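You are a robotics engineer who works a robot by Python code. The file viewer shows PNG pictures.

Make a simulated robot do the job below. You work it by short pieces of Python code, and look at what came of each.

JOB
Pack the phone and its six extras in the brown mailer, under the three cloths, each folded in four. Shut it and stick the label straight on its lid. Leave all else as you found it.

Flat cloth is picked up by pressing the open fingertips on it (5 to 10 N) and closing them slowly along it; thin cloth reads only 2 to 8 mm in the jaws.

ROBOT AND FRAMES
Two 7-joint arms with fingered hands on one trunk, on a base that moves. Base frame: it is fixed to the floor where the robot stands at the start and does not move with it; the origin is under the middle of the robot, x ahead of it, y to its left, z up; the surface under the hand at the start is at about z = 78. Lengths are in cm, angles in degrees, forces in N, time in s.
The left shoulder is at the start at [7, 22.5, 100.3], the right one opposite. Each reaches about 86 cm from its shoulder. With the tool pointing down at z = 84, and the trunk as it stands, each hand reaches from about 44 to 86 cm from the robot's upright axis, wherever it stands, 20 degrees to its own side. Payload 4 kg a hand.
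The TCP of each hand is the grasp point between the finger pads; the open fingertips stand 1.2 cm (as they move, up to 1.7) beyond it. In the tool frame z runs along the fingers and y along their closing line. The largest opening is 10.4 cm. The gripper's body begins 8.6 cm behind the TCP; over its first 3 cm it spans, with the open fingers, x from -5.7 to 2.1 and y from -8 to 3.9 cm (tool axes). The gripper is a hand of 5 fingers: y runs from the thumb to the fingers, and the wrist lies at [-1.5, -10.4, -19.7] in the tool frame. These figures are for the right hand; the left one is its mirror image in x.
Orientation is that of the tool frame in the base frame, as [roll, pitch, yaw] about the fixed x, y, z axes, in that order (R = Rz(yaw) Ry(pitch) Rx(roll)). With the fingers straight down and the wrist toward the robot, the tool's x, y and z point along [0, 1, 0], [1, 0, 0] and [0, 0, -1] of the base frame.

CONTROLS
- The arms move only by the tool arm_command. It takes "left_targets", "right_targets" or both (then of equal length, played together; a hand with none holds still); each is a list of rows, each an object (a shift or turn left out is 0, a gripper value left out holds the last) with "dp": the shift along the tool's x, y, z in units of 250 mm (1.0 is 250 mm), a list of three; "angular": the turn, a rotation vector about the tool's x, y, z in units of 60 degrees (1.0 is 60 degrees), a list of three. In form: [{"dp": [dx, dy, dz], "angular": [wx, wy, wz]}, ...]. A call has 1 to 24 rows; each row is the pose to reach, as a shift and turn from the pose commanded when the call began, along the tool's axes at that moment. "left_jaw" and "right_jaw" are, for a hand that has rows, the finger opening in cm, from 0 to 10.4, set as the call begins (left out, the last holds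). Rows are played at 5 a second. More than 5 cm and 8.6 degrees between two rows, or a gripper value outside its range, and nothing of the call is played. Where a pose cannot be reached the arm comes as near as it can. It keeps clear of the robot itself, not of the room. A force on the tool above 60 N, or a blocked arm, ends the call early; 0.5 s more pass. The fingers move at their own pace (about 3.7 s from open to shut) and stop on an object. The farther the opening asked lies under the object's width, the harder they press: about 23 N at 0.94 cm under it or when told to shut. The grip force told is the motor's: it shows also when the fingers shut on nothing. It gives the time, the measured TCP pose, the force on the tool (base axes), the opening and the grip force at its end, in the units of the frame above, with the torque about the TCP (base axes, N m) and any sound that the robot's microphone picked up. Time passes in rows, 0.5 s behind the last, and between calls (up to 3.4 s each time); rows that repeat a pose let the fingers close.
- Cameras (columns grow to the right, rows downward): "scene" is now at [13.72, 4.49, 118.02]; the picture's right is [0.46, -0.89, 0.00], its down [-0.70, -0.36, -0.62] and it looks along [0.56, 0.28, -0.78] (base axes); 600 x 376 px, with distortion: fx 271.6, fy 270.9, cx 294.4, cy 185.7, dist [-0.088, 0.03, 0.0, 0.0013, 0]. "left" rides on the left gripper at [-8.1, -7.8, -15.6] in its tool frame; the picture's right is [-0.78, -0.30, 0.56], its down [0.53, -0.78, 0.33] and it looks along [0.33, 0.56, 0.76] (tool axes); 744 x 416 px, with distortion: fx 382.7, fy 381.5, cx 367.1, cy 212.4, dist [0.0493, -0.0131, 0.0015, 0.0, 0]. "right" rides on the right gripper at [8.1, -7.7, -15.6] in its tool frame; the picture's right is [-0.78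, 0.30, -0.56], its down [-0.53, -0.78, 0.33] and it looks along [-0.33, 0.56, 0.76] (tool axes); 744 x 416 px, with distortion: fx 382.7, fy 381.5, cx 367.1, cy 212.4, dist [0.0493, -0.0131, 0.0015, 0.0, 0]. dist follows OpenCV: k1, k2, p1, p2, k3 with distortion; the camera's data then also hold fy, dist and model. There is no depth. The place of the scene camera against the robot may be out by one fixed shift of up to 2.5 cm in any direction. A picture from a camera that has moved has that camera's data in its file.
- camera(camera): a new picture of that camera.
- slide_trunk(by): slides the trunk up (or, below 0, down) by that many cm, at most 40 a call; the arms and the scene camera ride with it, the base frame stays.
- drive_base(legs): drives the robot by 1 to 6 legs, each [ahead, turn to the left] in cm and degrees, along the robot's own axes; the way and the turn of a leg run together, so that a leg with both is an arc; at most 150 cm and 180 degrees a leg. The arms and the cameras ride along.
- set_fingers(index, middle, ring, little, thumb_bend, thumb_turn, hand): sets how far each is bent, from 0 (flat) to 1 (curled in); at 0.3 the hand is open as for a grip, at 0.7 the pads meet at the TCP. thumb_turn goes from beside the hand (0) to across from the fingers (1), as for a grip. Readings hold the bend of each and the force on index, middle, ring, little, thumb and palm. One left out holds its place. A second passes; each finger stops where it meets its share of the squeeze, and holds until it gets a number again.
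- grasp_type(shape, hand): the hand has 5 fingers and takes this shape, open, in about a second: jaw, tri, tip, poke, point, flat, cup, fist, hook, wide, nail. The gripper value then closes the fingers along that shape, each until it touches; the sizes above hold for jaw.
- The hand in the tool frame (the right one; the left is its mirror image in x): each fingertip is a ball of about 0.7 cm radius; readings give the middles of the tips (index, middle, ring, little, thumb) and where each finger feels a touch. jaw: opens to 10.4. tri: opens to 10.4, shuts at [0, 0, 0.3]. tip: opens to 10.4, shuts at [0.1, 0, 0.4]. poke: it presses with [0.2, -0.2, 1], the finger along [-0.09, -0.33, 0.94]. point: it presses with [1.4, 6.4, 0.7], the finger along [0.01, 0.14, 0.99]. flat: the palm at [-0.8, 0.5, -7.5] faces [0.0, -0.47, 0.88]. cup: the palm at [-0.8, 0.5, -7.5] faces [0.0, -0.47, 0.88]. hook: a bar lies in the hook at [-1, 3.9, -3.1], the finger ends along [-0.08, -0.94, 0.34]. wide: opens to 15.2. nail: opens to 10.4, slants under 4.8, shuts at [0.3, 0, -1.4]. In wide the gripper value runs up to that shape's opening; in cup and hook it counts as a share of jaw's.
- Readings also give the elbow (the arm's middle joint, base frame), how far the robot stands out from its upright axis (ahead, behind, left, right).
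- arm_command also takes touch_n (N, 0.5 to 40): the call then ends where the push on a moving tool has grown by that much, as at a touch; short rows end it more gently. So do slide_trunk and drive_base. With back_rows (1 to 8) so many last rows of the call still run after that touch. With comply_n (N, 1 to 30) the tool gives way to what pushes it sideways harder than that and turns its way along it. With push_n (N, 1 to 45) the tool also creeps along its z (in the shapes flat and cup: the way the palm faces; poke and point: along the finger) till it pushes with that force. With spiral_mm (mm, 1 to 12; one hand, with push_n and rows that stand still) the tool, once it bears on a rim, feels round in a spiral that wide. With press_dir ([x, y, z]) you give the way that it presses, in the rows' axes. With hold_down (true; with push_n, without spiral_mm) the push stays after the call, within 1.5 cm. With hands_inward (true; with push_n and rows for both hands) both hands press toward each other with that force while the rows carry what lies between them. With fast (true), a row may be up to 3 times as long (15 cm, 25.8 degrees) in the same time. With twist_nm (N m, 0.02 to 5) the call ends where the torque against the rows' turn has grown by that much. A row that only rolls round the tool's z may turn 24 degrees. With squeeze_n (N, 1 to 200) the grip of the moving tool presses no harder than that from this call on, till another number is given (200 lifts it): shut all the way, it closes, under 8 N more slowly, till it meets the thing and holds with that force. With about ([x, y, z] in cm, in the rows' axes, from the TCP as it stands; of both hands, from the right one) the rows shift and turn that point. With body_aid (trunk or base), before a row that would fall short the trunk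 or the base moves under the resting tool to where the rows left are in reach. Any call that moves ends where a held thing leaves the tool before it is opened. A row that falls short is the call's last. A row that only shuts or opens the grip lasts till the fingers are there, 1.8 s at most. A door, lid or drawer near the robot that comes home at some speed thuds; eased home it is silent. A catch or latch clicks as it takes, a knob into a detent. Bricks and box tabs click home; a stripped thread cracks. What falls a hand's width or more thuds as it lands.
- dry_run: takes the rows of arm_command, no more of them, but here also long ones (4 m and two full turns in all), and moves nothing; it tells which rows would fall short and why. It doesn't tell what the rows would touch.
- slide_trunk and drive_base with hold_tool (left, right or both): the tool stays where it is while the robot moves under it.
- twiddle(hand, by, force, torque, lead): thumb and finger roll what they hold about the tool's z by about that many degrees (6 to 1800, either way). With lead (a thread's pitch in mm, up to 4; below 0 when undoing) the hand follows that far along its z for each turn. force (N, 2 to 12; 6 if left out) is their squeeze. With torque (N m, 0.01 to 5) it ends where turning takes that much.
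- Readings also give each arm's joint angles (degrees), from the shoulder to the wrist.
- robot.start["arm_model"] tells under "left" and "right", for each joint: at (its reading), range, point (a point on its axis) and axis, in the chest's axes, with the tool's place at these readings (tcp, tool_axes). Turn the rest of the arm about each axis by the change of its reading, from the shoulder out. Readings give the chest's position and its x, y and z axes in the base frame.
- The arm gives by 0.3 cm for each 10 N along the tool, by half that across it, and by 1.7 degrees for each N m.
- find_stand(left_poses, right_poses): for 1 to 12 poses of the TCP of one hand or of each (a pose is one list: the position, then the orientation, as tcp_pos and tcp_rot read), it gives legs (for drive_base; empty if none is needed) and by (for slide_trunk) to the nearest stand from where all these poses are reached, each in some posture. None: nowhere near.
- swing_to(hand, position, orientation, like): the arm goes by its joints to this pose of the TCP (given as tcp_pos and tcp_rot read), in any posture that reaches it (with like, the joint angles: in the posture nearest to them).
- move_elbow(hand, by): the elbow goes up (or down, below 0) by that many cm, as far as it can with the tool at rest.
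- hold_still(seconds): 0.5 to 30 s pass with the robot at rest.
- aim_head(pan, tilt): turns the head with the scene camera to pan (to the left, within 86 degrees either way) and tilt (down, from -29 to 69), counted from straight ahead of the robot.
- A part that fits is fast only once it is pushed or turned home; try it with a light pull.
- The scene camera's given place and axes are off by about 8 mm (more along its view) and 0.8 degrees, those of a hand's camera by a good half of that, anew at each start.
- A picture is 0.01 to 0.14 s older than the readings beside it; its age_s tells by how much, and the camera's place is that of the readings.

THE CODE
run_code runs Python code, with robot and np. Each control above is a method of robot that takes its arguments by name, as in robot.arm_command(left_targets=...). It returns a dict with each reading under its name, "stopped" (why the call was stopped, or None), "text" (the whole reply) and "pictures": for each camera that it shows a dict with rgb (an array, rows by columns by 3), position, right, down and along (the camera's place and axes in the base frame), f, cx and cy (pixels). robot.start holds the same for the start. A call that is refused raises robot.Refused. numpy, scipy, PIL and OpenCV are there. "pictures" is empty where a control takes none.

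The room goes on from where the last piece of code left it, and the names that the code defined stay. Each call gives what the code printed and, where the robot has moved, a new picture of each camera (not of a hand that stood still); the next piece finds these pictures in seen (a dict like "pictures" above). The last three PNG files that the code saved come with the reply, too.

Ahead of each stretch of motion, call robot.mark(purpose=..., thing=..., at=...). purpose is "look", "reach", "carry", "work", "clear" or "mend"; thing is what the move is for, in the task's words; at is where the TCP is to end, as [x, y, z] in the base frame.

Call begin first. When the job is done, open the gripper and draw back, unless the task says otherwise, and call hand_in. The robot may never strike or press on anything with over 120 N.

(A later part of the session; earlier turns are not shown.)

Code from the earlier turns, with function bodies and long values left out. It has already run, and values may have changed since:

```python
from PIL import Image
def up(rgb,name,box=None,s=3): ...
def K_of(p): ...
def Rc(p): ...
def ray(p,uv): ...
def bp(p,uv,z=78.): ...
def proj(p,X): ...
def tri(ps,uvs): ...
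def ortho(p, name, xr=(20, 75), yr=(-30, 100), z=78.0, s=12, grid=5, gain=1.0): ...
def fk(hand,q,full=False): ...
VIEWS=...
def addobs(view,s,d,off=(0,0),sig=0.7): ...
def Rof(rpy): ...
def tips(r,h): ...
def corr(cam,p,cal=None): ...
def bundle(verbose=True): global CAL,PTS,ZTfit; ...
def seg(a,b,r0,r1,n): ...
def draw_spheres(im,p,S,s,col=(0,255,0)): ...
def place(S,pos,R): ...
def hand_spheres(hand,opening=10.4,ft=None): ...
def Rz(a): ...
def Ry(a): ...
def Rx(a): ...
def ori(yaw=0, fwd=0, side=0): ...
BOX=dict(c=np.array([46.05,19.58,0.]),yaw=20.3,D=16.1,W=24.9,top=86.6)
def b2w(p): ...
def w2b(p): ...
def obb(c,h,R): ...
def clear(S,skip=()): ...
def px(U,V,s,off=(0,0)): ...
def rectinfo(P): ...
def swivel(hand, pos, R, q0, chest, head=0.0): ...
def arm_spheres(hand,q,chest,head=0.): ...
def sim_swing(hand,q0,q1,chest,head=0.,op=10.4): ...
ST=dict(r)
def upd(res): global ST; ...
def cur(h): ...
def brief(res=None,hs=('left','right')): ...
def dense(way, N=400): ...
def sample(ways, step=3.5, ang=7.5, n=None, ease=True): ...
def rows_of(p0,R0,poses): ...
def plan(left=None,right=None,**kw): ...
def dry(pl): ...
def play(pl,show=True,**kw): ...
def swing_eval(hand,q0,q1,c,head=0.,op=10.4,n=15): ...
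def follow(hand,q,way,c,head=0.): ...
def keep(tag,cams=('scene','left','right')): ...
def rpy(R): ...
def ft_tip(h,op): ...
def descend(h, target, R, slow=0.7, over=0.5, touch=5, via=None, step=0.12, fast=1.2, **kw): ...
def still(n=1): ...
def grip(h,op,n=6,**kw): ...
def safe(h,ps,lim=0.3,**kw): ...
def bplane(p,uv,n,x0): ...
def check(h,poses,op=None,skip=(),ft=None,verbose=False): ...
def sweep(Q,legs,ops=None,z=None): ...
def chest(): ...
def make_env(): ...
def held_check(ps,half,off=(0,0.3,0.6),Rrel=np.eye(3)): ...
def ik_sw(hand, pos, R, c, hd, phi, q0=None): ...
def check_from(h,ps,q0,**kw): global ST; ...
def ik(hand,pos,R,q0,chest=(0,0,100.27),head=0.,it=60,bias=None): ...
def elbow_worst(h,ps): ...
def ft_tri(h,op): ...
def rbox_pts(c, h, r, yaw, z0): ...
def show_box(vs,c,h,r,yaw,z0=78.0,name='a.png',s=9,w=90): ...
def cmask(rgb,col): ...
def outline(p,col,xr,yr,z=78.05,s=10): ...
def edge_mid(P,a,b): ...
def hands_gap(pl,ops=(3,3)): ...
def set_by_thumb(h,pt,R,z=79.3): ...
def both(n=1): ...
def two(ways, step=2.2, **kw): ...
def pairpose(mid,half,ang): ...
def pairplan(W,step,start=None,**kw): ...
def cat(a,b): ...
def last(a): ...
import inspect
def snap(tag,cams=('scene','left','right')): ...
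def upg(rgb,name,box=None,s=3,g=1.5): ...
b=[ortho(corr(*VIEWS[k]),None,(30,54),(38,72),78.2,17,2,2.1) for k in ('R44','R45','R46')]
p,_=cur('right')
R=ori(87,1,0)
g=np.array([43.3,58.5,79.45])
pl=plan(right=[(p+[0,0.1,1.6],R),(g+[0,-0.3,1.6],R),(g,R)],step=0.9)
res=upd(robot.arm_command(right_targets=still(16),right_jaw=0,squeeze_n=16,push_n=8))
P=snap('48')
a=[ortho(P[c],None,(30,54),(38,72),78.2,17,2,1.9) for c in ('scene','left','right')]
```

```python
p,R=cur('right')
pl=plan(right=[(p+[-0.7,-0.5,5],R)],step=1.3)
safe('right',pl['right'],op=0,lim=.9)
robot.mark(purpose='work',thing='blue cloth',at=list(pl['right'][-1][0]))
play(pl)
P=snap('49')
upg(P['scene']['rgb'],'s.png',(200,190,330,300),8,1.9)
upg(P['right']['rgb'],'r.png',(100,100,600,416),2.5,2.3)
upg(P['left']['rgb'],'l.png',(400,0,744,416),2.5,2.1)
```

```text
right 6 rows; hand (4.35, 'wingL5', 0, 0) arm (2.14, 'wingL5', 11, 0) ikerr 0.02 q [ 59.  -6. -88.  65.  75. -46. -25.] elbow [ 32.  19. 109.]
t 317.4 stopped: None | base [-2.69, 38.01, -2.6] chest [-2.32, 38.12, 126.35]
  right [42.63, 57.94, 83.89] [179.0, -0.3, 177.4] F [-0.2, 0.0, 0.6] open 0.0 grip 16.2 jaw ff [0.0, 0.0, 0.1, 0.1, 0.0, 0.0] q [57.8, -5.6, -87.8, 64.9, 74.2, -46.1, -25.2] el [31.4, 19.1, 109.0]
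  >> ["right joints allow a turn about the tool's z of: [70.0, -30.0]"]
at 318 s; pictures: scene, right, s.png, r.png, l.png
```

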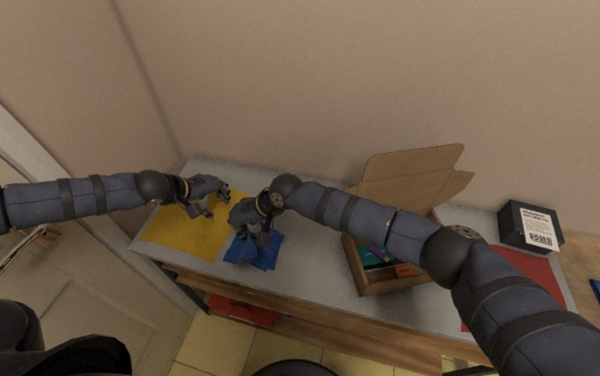

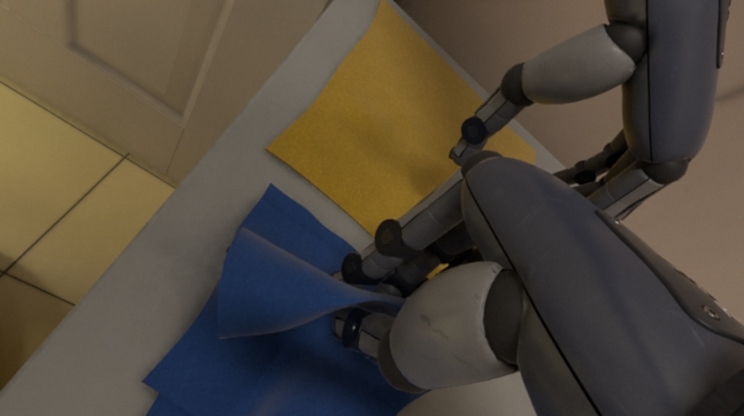

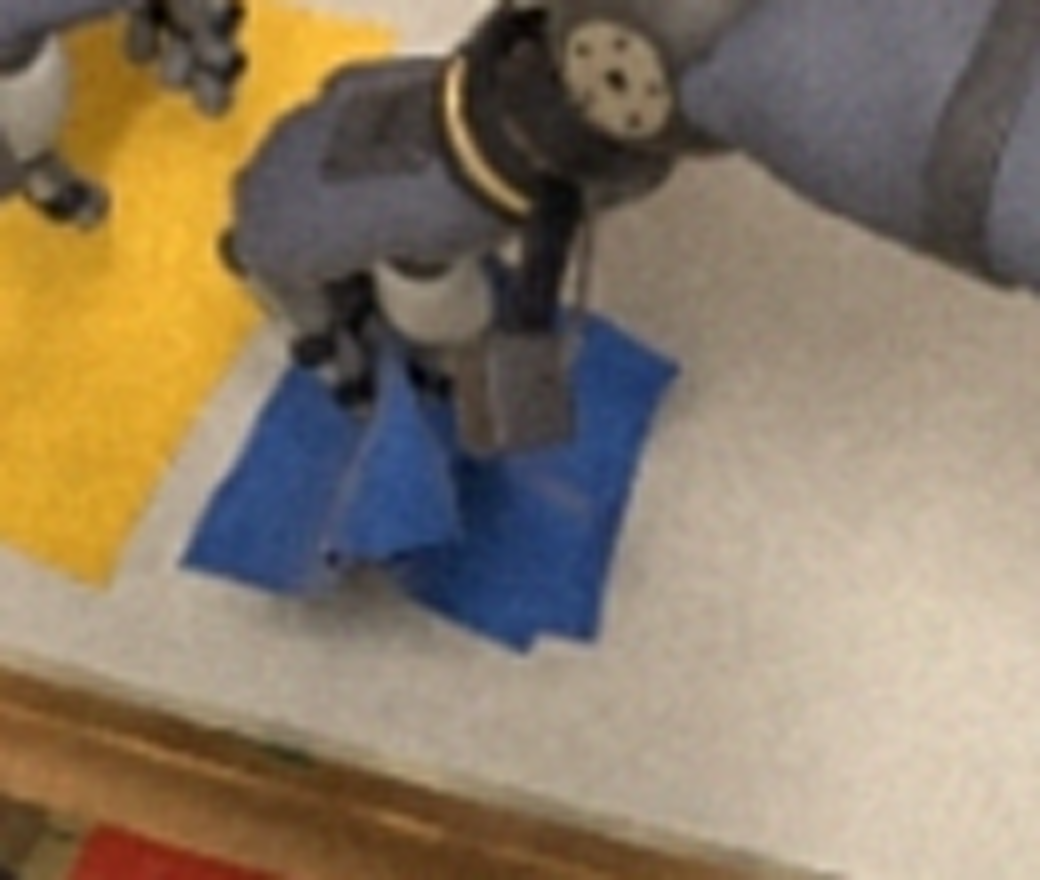

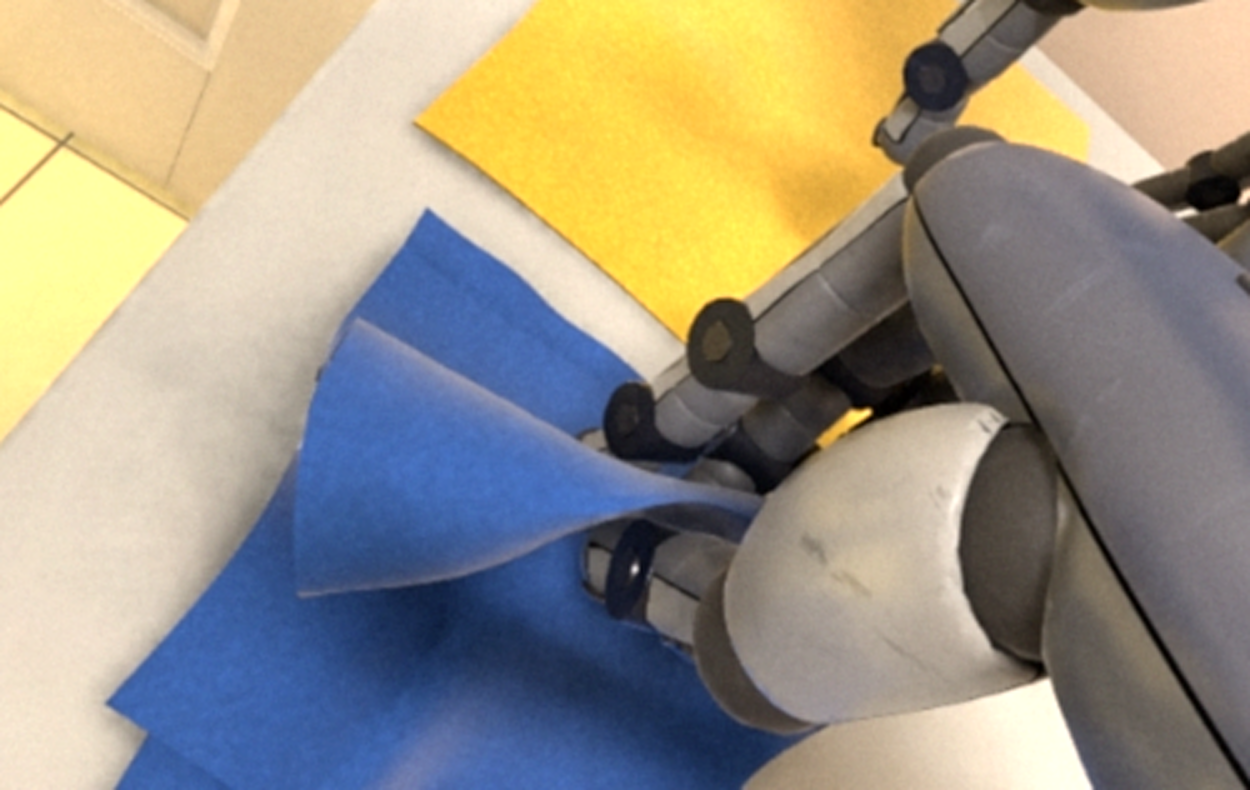

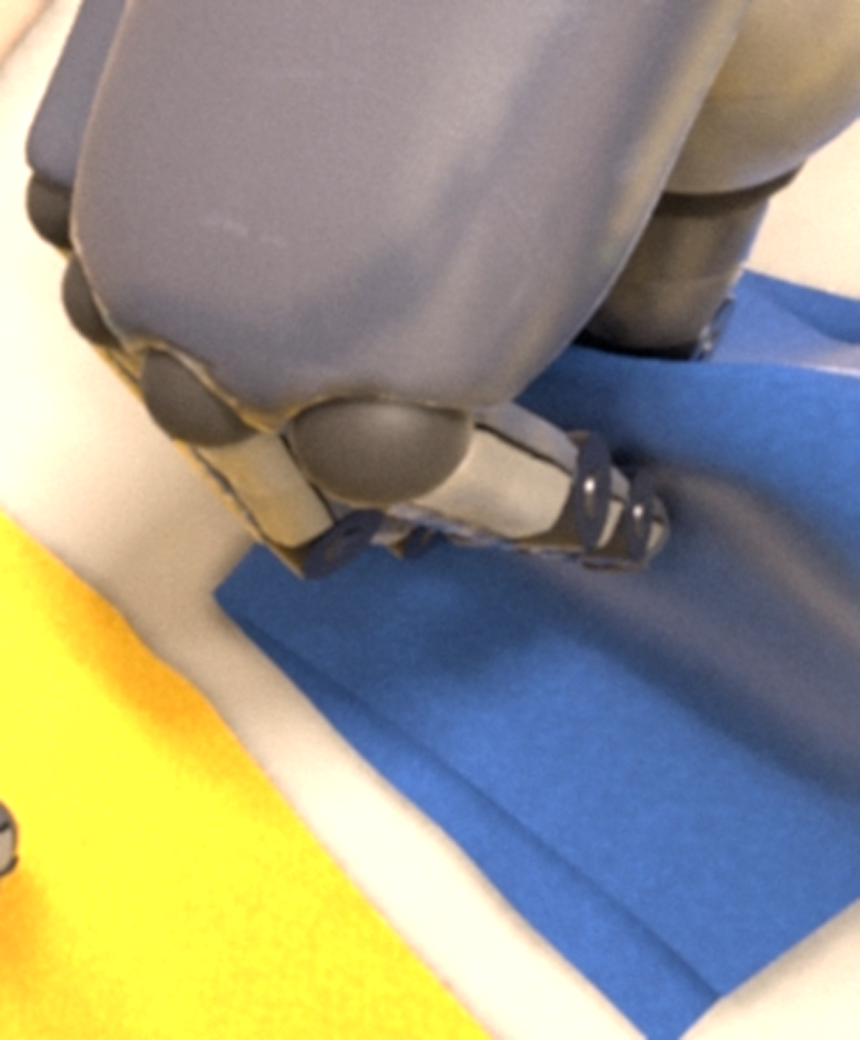

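```python
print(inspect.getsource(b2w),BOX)
def B(u,v,z): 
    e=Rz(BOX[2]) if not isinstance(BOX,dict) else None
    return np.r_[(np.array([46.0,19.6,0])+Rz(20.4)@[u,v,0])[:2],z]
RB=ori(110.4,0,0)
pl=plan(right=[(np.array([41.3,56,88.5]),ori(90)),(B(0.5,27,89.8),ori(103)),(B(-0.3,18.5,89.6),RB)],left=[(np.array([48.2,68.7,81]),ori(-20))],step=1.8)
safe('right',pl['right'],op=0,lim=.9);safe('left',pl['left'],op=4);assert hands_gap(pl,(4,0))>1;d=dry(pl)
assert 'every row is in reach' in d['text']
robot.mark(purpose='carry',thing='blue cloth',at=list(pl['right'][-1][0]))
play(pl)
P=snap('50')
upg(P['scene']['rgb'],'s.png',(260,200,400,310),8,1.9)
upg(P['right']['rgb'],'r.png',(100,100,600,416),2.5,2.3)
```

```text
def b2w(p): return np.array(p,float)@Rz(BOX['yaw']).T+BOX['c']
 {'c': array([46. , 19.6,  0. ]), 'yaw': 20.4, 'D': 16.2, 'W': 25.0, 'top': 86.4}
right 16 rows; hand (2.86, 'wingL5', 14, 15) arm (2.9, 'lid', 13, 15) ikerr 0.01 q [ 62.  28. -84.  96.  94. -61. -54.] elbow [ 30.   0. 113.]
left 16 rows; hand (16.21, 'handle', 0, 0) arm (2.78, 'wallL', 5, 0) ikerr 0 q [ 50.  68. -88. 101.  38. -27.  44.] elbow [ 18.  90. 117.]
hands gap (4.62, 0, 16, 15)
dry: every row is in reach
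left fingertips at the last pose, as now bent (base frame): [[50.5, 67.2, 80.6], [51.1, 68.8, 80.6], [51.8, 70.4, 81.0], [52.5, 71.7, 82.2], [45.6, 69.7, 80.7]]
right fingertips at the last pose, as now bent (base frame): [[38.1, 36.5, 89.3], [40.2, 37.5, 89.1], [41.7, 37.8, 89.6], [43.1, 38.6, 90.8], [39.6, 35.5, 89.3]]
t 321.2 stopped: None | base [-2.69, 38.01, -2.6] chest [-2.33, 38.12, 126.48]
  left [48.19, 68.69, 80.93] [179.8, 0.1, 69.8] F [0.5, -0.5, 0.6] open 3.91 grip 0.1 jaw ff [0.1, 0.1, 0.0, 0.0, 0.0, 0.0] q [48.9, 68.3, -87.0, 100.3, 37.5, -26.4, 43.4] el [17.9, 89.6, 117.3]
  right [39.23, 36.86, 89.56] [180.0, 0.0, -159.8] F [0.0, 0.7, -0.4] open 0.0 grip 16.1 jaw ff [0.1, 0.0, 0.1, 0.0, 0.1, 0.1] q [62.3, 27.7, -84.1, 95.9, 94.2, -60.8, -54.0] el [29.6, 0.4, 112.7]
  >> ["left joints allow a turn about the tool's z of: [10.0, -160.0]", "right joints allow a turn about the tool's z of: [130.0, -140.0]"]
at 321 s; pictures: scene, right, left, s.png, r.png
```

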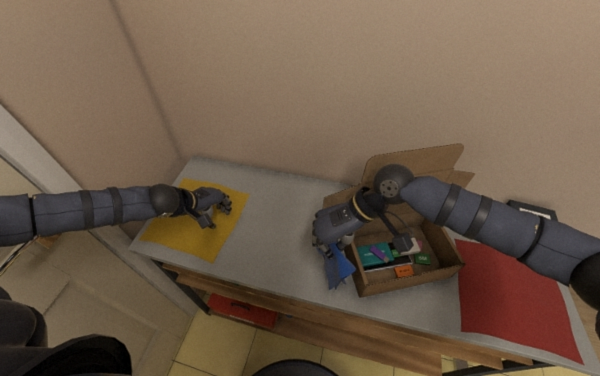

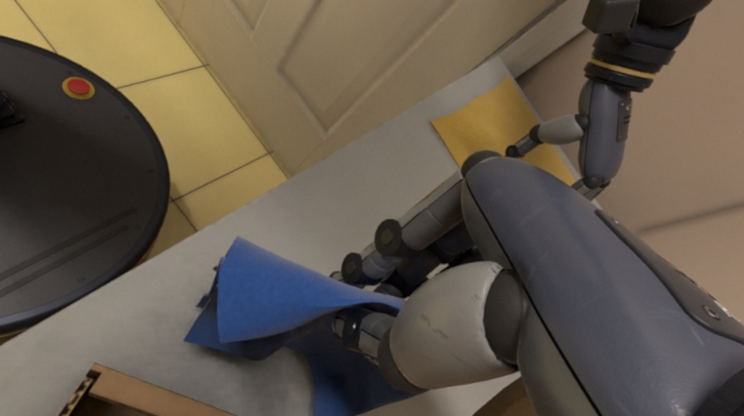

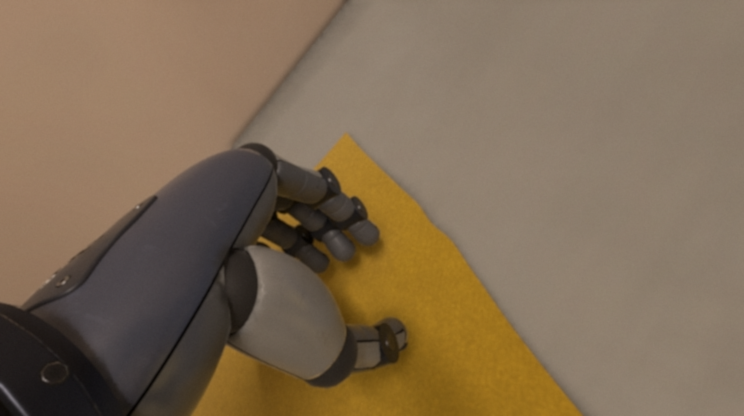

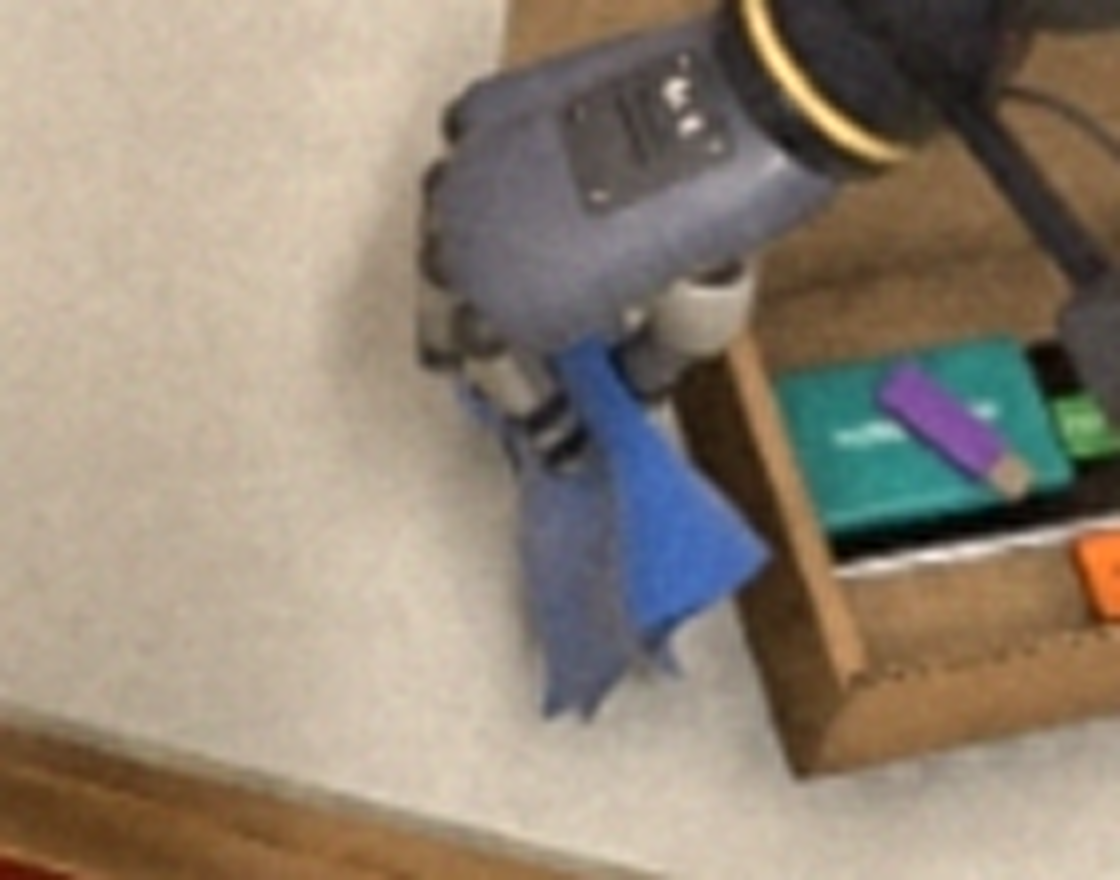

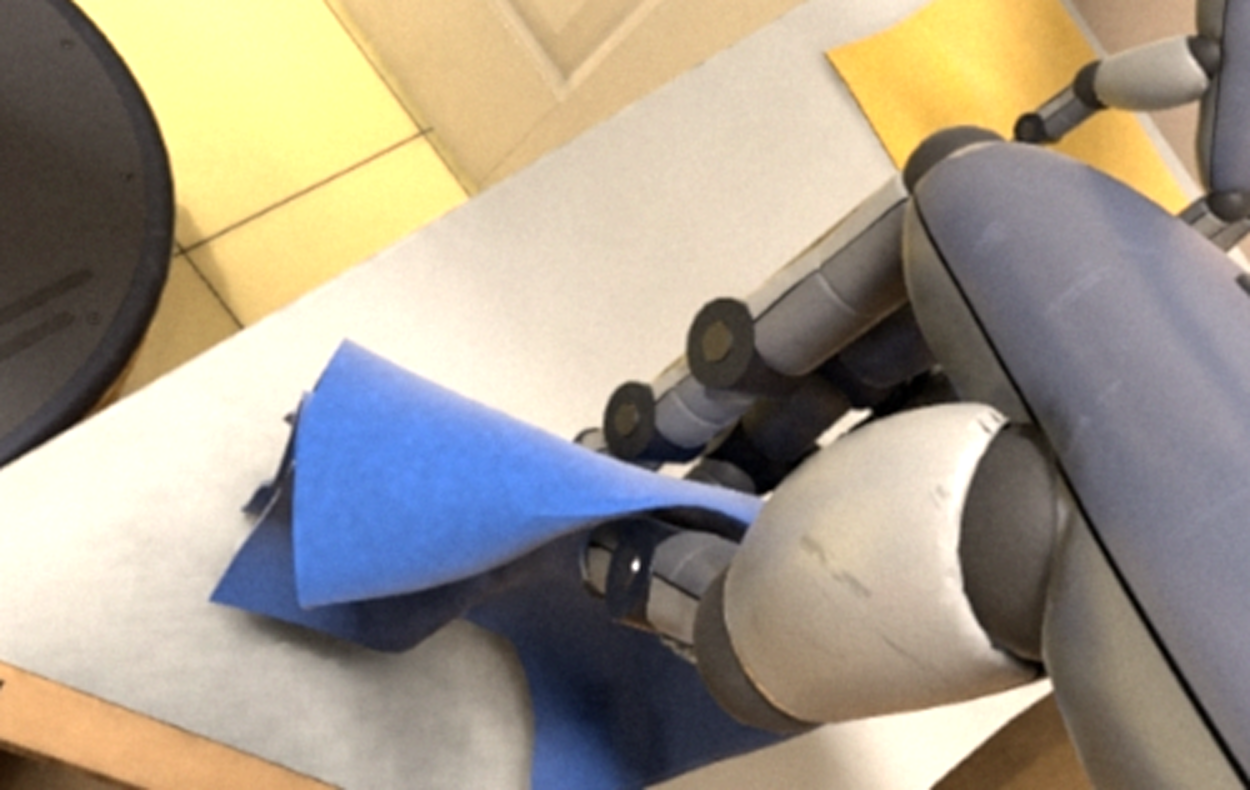

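```python
pr=plan(right=[(B(-0.3,12,88.9),RB),(B(-0.3,7,88.2),ori(110.4,2)),(B(-0.3,3.5,85.6),ori(110.4,4)),(B(-0.3,0.8,83.2),ori(110.4,6))],n=20)['right']
RL=ori(-20)
a=plan(left=[(np.array([48.2,68.7,79.22]),RL)],n=4)['left']
b=sample({'left':[a[-1],(np.array([47.4,56.7,79.22]),RL)]},n=15)['left']
pl={'right':pr,'left':a+[a[-1]]+b}
safe('right',pl['right'],op=0,lim=.7);safe('left',pl['left'],op=4);assert hands_gap(pl,(4,0))>1;d=dry(pl)
assert 'every row is in reach' in d['text']
robot.mark(purpose='carry',thing='blue cloth',at=list(pl['right'][-1][0]))
play(pl)
P=snap('51')
upg(P['scene']['rgb'],'s.png',(330,200,470,310),8,1.9)
upg(P['right']['rgb'],'r.png',(0,60,600,416),2.2,2.3)
```

```text
right 20 rows; hand (1.27, 'sideL', 23, 7) arm (2.9, 'lid', 12, 16) ikerr 0.02 q [ 55.  38. -77.  72. 112. -70. -94.] elbow [ 25.  -5. 111.]
left 20 rows; hand (13.59, 'wingL5', 56, 19) arm (3.87, 'wallL', 5, 0) ikerr 0.02 q [ 43.  54. -82. 104.  22. -43.  58.] elbow [ 22.  85. 111.]
hands gap (20.72, 0, 56, 42)
dry: every row is in reach
left fingertips at the last pose, as now bent (base frame): [[49.8, 55.2, 78.8], [50.3, 56.8, 78.8], [51.0, 58.4, 79.2], [51.7, 59.7, 80.4], [44.8, 57.7, 78.9]]
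right fingertips at the last pose, as now bent (base frame): [[44.4, 19.9, 82.9], [46.4, 20.9, 82.7], [47.9, 21.2, 83.2], [49.4, 21.9, 84.4], [45.8, 19.0, 82.7]]
t 326.5 stopped: None | base [-2.69, 38.01, -2.6] chest [-2.33, 38.11, 126.42]
  right [45.43, 20.26, 83.19] [174.2, -0.2, -159.5] F [-1.2, 0.4, 0.4] open 0.0 grip 15.6 jaw ff [0.0, 0.1, 0.0, 0.0, 0.0, 0.0] q [55.6, 38.2, -77.4, 72.4, 112.1, -70.4, -93.5] el [25.2, -4.7, 111.5]
  left [47.42, 56.7, 79.17] [-179.9, -0.4, 70.3] F [0.6, 0.8, 0.4] open 3.91 grip 0.0 jaw ff [0.1, 0.0, 0.0, 0.0, 0.0, 0.0] q [43.4, 53.7, -82.0, 104.4, 21.4, -43.6, 57.9] el [21.7, 84.9, 111.3]
  >> ["left joints allow a turn about the tool's z of: [30.0, -140.0]", "right joints allow a turn about the tool's z of: [60.0, -100.0]"]
at 327 s; pictures: scene, right, left, s.png, r.png
```

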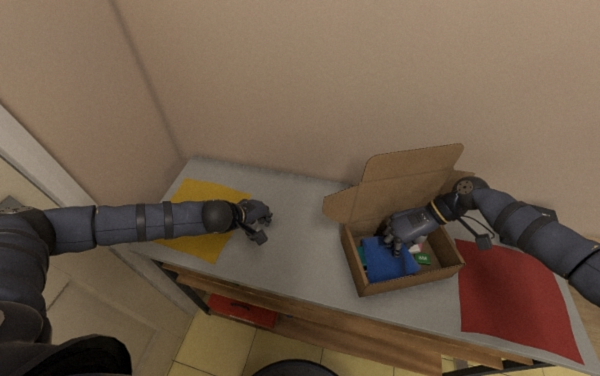

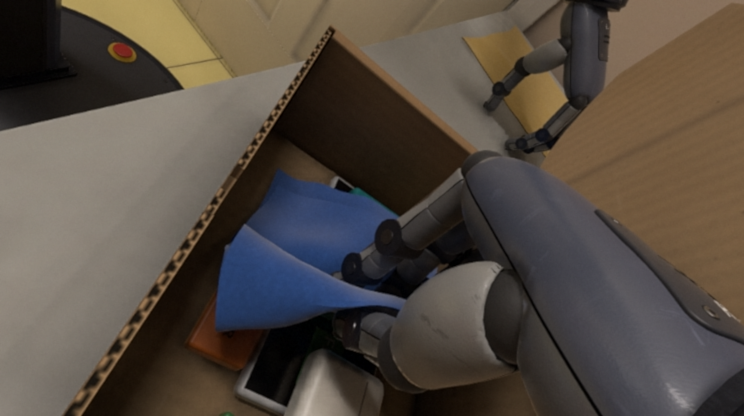

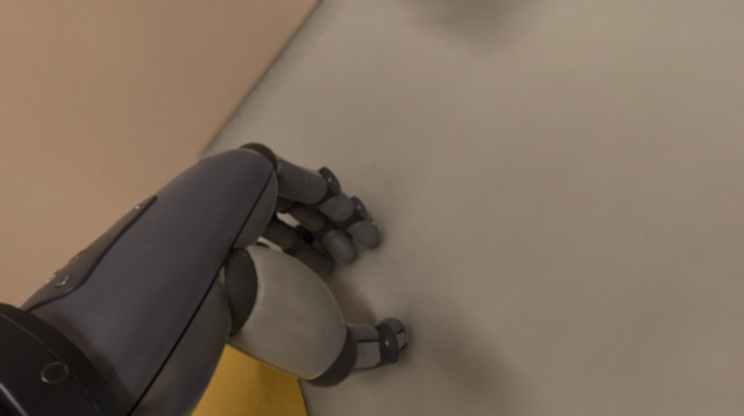

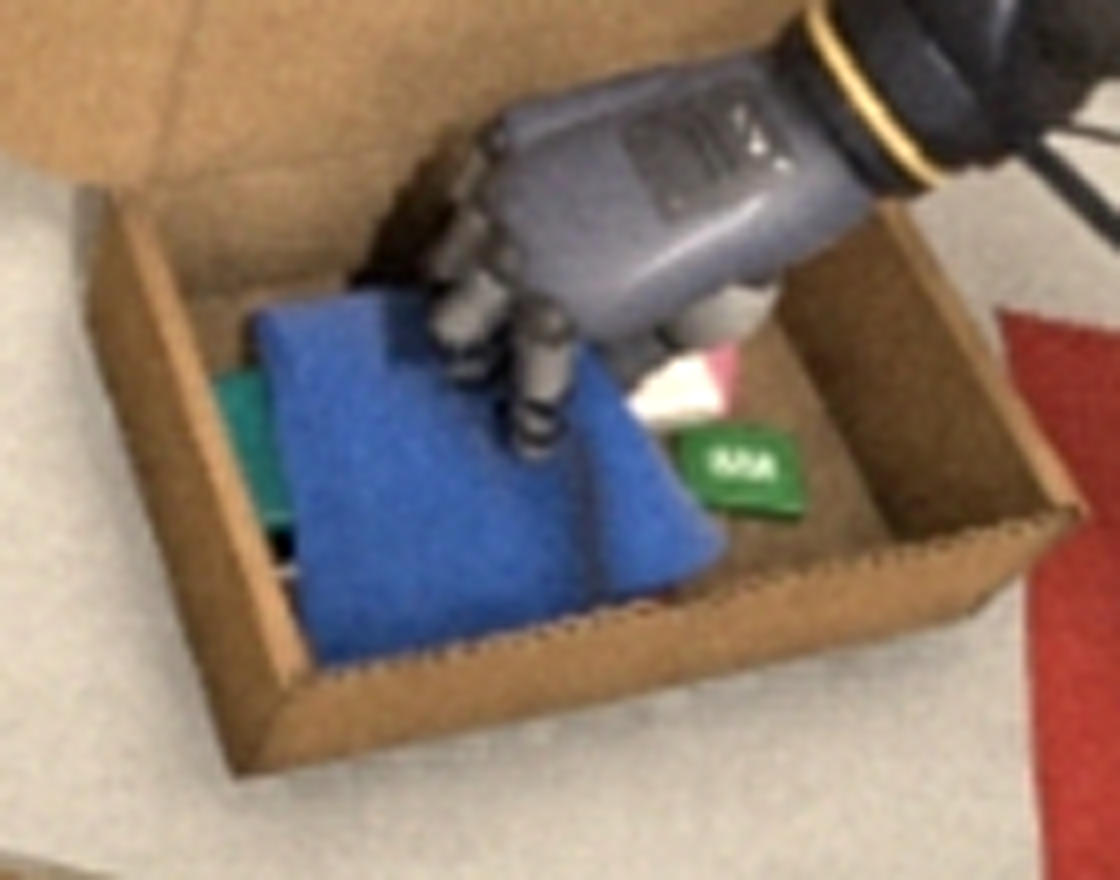

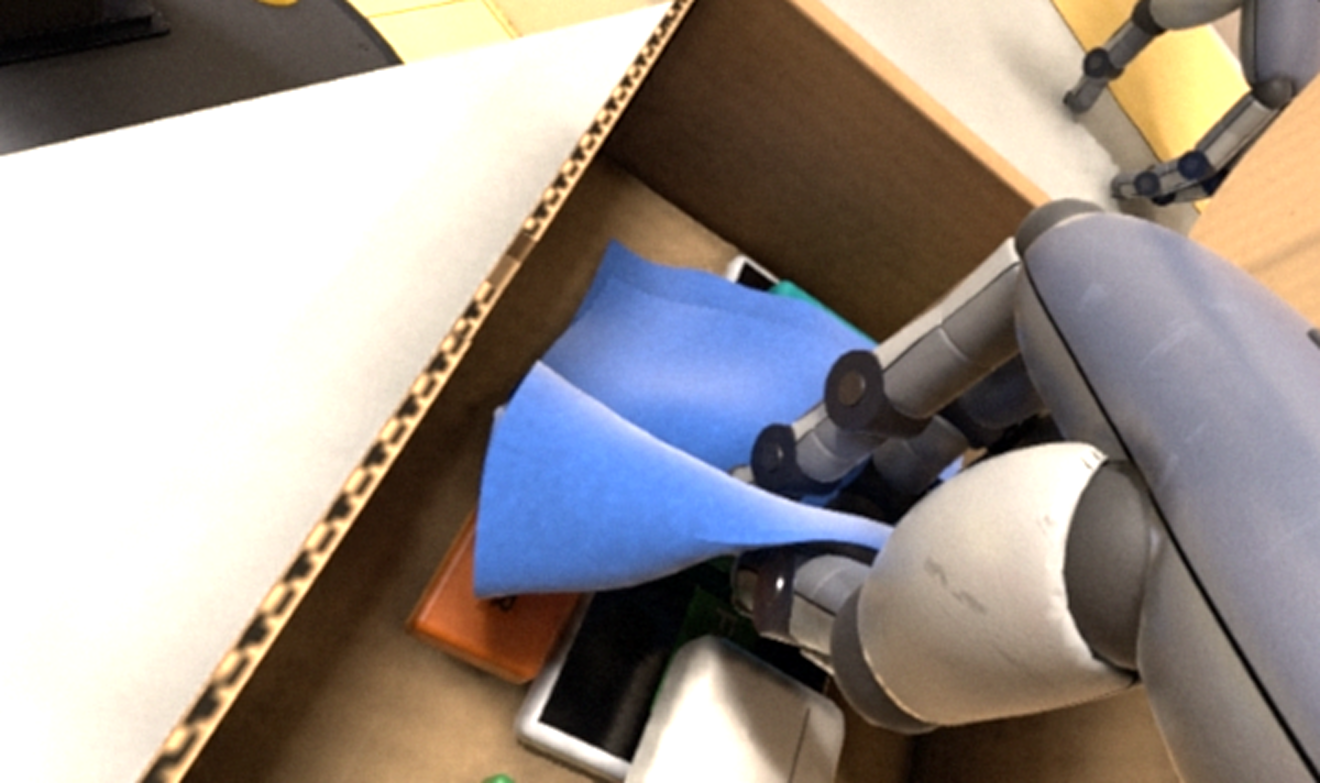

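```python
p,R=cur('right');pL,RL=cur('left')
a=plan(right=[(B(-0.3,-1.5,83.0),R)],n=8,ease=False)['right']
b=sample({'right':[a[-1],(B(-0.3,-2.2,86),R),(B(-1.5,-1,91),ori(100,4))]},n=7)['right']
l=plan(left=[(pL+[0,0.5,1.8],RL),(np.array([48.2,67.5,81.3]),RL),(np.array([48.2,68.7,79.5]),RL)],n=15)['left']
pl={'right':a+b,'left':l}
safe('right',pl['right'],op=5,lim=.7);safe('left',pl['left'],op=4)
robot.mark(purpose='clear',thing='blue cloth',at=list(pl['right'][-1][0]))
play(pl,right_jaw=5.0)
P=snap('52')
upg(P['scene']['rgb'],'s.png',(330,200,470,310),8,1.9)
upg(P['right']['rgb'],'r.png',(0,60,600,416),2.2,2.3)
```

```text
right 15 rows; hand (2.39, 'lid', 40, 8) arm (2.83, 'lid', 12, 0) ikerr 0.01 q [ 60.  49. -76.  89. 111. -67. -76.] elbow [ 23.  -9. 115.]
left 15 rows; hand (13.5, 'wingL5', 56, 0) arm (4.01, 'wallL', 5, 12) ikerr 0.02 q [ 46.  67. -85.  99.  35. -27.  45.] elbow [ 18.  89. 116.]
t 329.8 stopped: None | base [-2.68, 38.01, -2.6] chest [-2.34, 38.12, 126.37]
  right [44.91, 18.12, 90.99] [175.5, 0.0, -170.2] F [0.6, -1.0, -0.3] open 4.97 grip 0.0 jaw ff [0.0, 0.0, 0.1, 0.1, 0.2, 0.1] q [60.1, 49.5, -75.5, 88.6, 111.8, -66.4, -76.5] el [22.4, -9.5, 115.4]
  left [48.23, 68.72, 79.53] [-180.0, -0.3, 70.2] F [-0.3, -1.3, 2.4] open 3.91 grip 0.1 jaw ff [0.1, 0.0, 0.0, 0.0, 0.0, 0.0] q [46.8, 66.8, -85.7, 98.6, 35.5, -26.4, 44.5] el [18.1, 89.2, 116.3]
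  >> ["left joints allow a turn about the tool's z of: [10.0, -160.0]", "right joints allow a turn about the tool's z of: [210.0, -120.0]"]
at 330 s; pictures: scene, right, left, s.png, r.png
```

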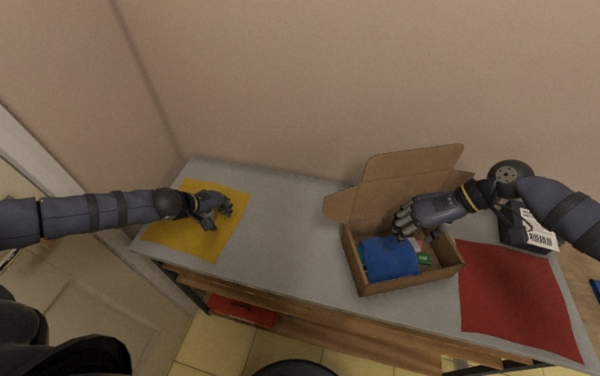

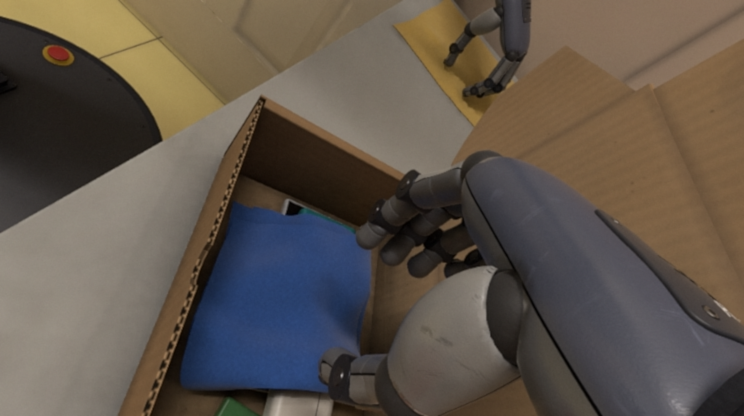

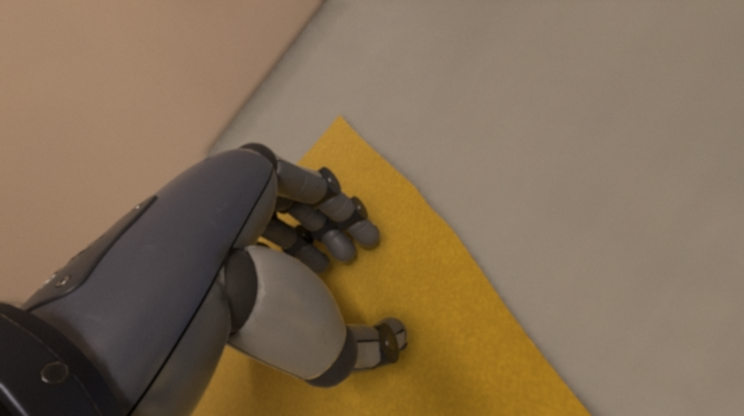

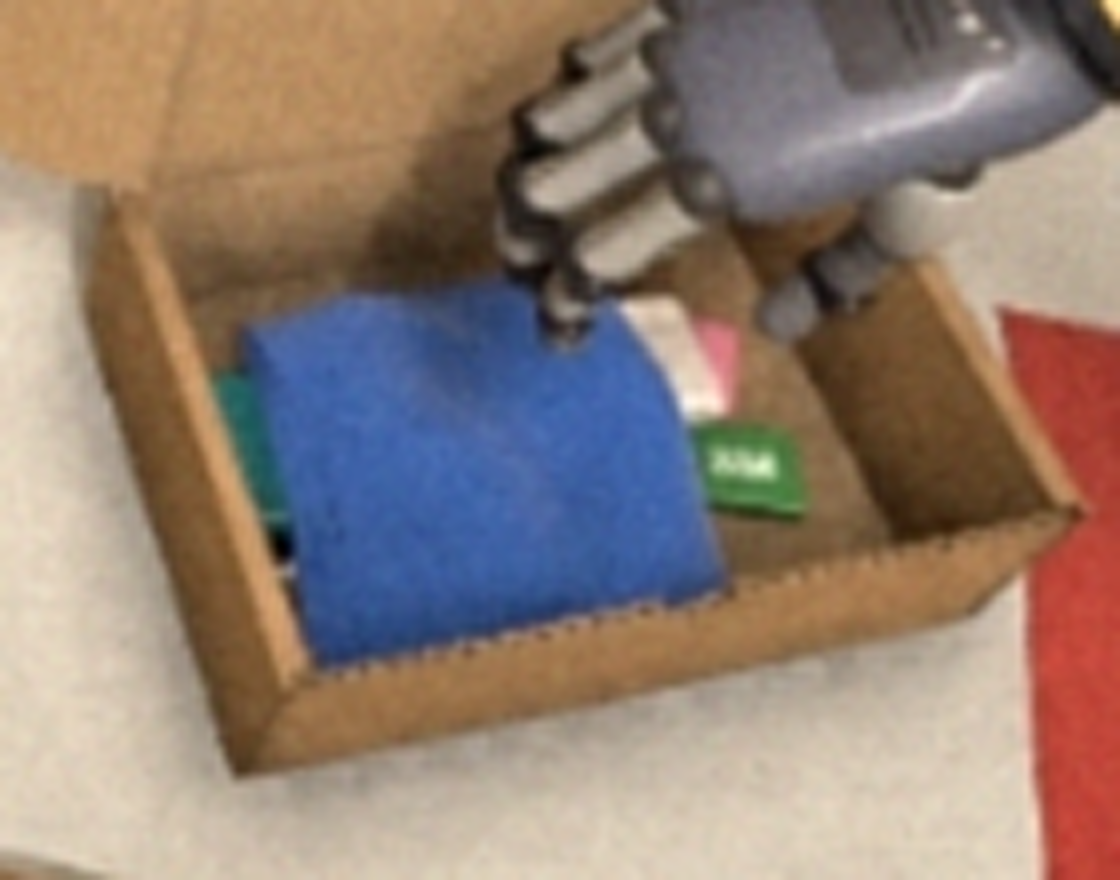

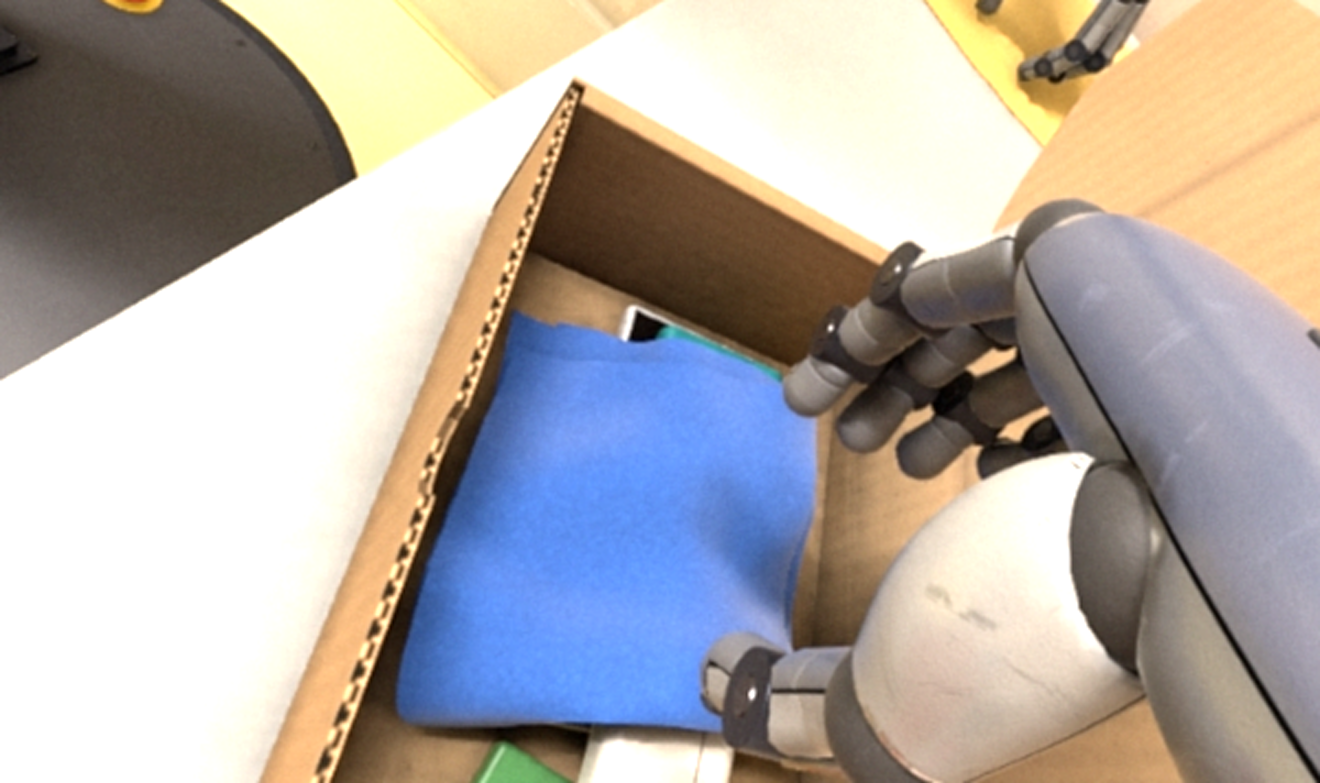

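```python
pL,RL=cur('left')
robot.mark(purpose='carry',thing='yellow cloth',at=[47.4,56.7,79.2])
res=upd(robot.arm_command(left_targets=still(6),push_n=6));brief(res,('left',))
pL,RL=cur('left')
pl=plan(left=[(np.array([47.4,56.7,pL[2]]),RL)],n=14)
play(pl,push_n=6)
P=snap('53',('scene','left'))
a=[ortho(P[c],None,(30,68),(44,94),78.1,14,2,1.6) for c in ('scene','left')]
Image.fromarray(np.concatenate(a,1)).save('o.png')
outline(P['scene'],'yellow',(30,70),(44,96));
```

```text
t 331.5 stopped: None | base [-2.69, 38.01, -2.6] chest [-2.38, 38.07, 126.37]
  left [48.28, 68.71, 79.15] [180.0, -0.4, 70.3] F [0.4, -0.5, 5.6] open 4.08 grip 0.0 jaw ff [0.0, 0.0, 0.0, 0.0, 0.0, 0.1] q [46.3, 66.3, -85.6, 97.8, 35.1, -26.0, 44.6] el [18.2, 89.1, 116.1]
  >> ['left_mean force: [0.47, -0.49, 3.35]', 'right_mean force: [0.68, -1.0, -0.36]', "left joints allow a turn about the tool's z of: [10.0, -160.0]"]
t 334.7 stopped: None | base [-2.69, 38.01, -2.6] chest [-2.38, 38.1, 126.37]
  left [47.45, 56.73, 79.11] [179.9, -0.4, 70.3] F [1.1, 2.7, 6.3] open 3.14 grip 0.5 jaw ff [0.0, 0.1, 0.0, 0.0, 0.0, 0.1] q [41.2, 53.5, -79.3, 104.3, 21.4, -43.9, 56.3] el [21.3, 84.8, 110.7]
  >> ["left joints allow a turn about the tool's z of: [30.0, -140.0]"]
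yellow area 317.0 rect [48.7 64.6 24.9 25.4 83.5] {'NR': array([35.75, 54.05]), 'NL': array([37.55, 78.15]), 'FL': array([61.75, 75.45]), 'FR': array([58.75, 51.55])}
at 335 s; pictures: scene, left, o.png
```

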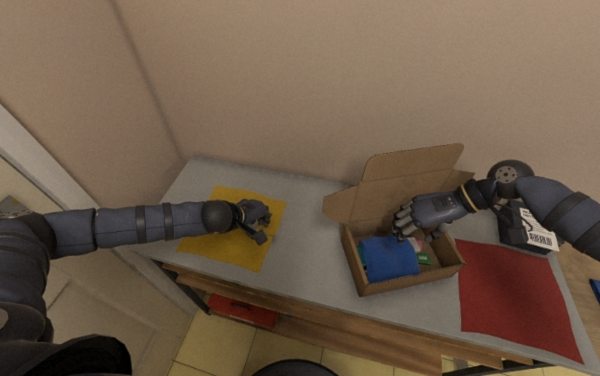

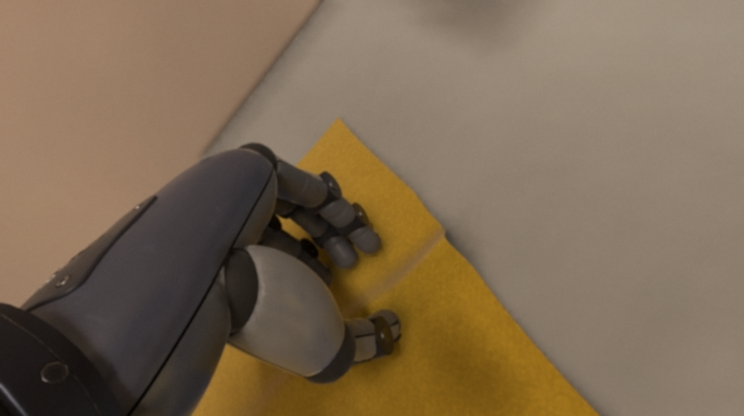

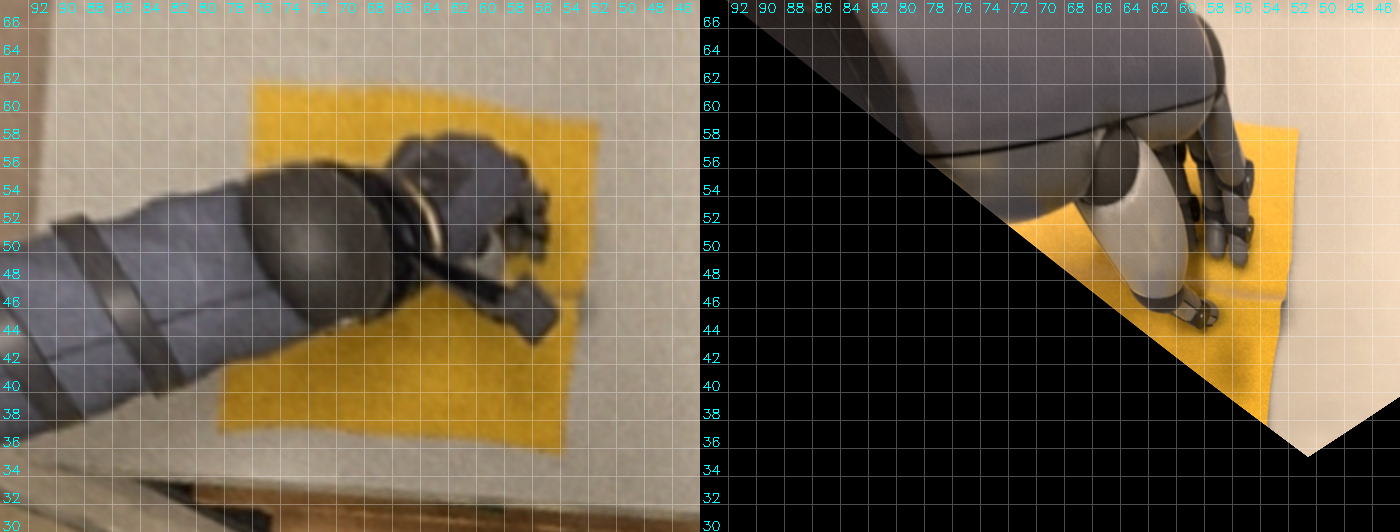

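```python
pL,R0=cur('left')
RL,RR=ori(-14.5),ori(3.5)
gL=np.array([49.4,74.9,79.35]);gR=np.array([47.5,55.0,79.35])
pr=plan(right=[(np.array([39.5,28,92.5]),ori(75)),(np.array([38,41,91]),ori(40)),(np.array([43,52,86]),ori(12)),(gR+[0,0,2.2],RR)],step=3.4,ang=7.5)['right']
pl_=plan(left=[(pL+[0,0.5,2.5],R0),(np.array([49,70,83]),ori(-17)),(gL+[0,0,2.2],RL)],n=len(pr)-4)['left']
pl={'right':pr,'left':pl_+[pl_[-1]]*4};print(len(pr))
safe('right',pl['right'],op=3,lim=.9);safe('left',pl['left'],op=3);elbow_worst('left',pl['left']);assert hands_gap(pl,(3,3))>1;d=dry(pl)
assert 'every row is in reach' in d['text']
robot.mark(purpose='reach',thing='yellow cloth',at=list(gR))
play(pl,right_jaw=3.0)
P=snap('54')
a=[ortho(P[c],None,(32,66),(46,82),78.1,16,2,1.5) for c in ('scene','left','right')]
Image.fromarray(np.concatenate(a,1)).save('o.png')
```

```text
16
right 16 rows; hand (2.32, 'wingL5', 43, 8) arm (6.84, 'lid', 16, 0) ikerr 0.01 q [ 46. -13. -83.  64.   9. -75.  76.] elbow [ 27.  24. 105.]
left 16 rows; hand (12.47, 'handle', 0, 11) arm (3.05, 'wallL', 5, 11) ikerr 0.02 q [ 47.  72. -83.  95.  48. -24.  35.] elbow [ 16.  90. 118.]
worst elbow (3.06, 'wallL', 9, 10, np.float64(45.8))
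hands gap (1.92, 15, 56, 56)
dry: every row is in reach
left fingertips at the last pose, as now bent (base frame): [[51.3, 73.8, 80.8], [51.7, 75.4, 80.9], [51.7, 77.2, 81.2], [52.3, 78.4, 82.4], [47.1, 75.6, 80.9]]
right fingertips at the last pose, as now bent (base frame): [[50.7, 55.8, 81.0], [50.8, 54.1, 81.0], [51.0, 52.4, 81.3], [51.3, 50.9, 82.6], [44.2, 54.8, 81.1]]
t 338.4 stopped: None | base [-2.69, 38.01, -2.6] chest [-2.32, 38.11, 126.35]
  right [47.54, 54.93, 81.42] [179.7, 0.5, 93.9] F [1.0, -0.4, -0.1] open 3.05 grip 0.0 jaw ff [0.1, 0.1, 0.0, 0.0, 0.1, 0.0] q [49.7, -13.2, -87.6, 64.1, 12.6, -74.4, 79.2] el [28.2, 23.5, 105.9]
  left [49.34, 74.88, 81.18] [-179.7, 0.0, 75.3] F [0.0, -1.6, 0.9] open 3.94 grip 0.1 jaw ff [0.0, 0.0, 0.0, 0.0, 0.0, 0.1] q [47.2, 71.6, -83.5, 94.7, 48.1, -23.6, 34.9] el [16.5, 90.4, 118.2]
  >> ["left joints allow a turn about the tool's z of: [0.0, -170.0]", "right joints allow a turn about the tool's z of: [0.0, -100.0]"]
at 338 s; pictures: scene, right, left, o.png
```

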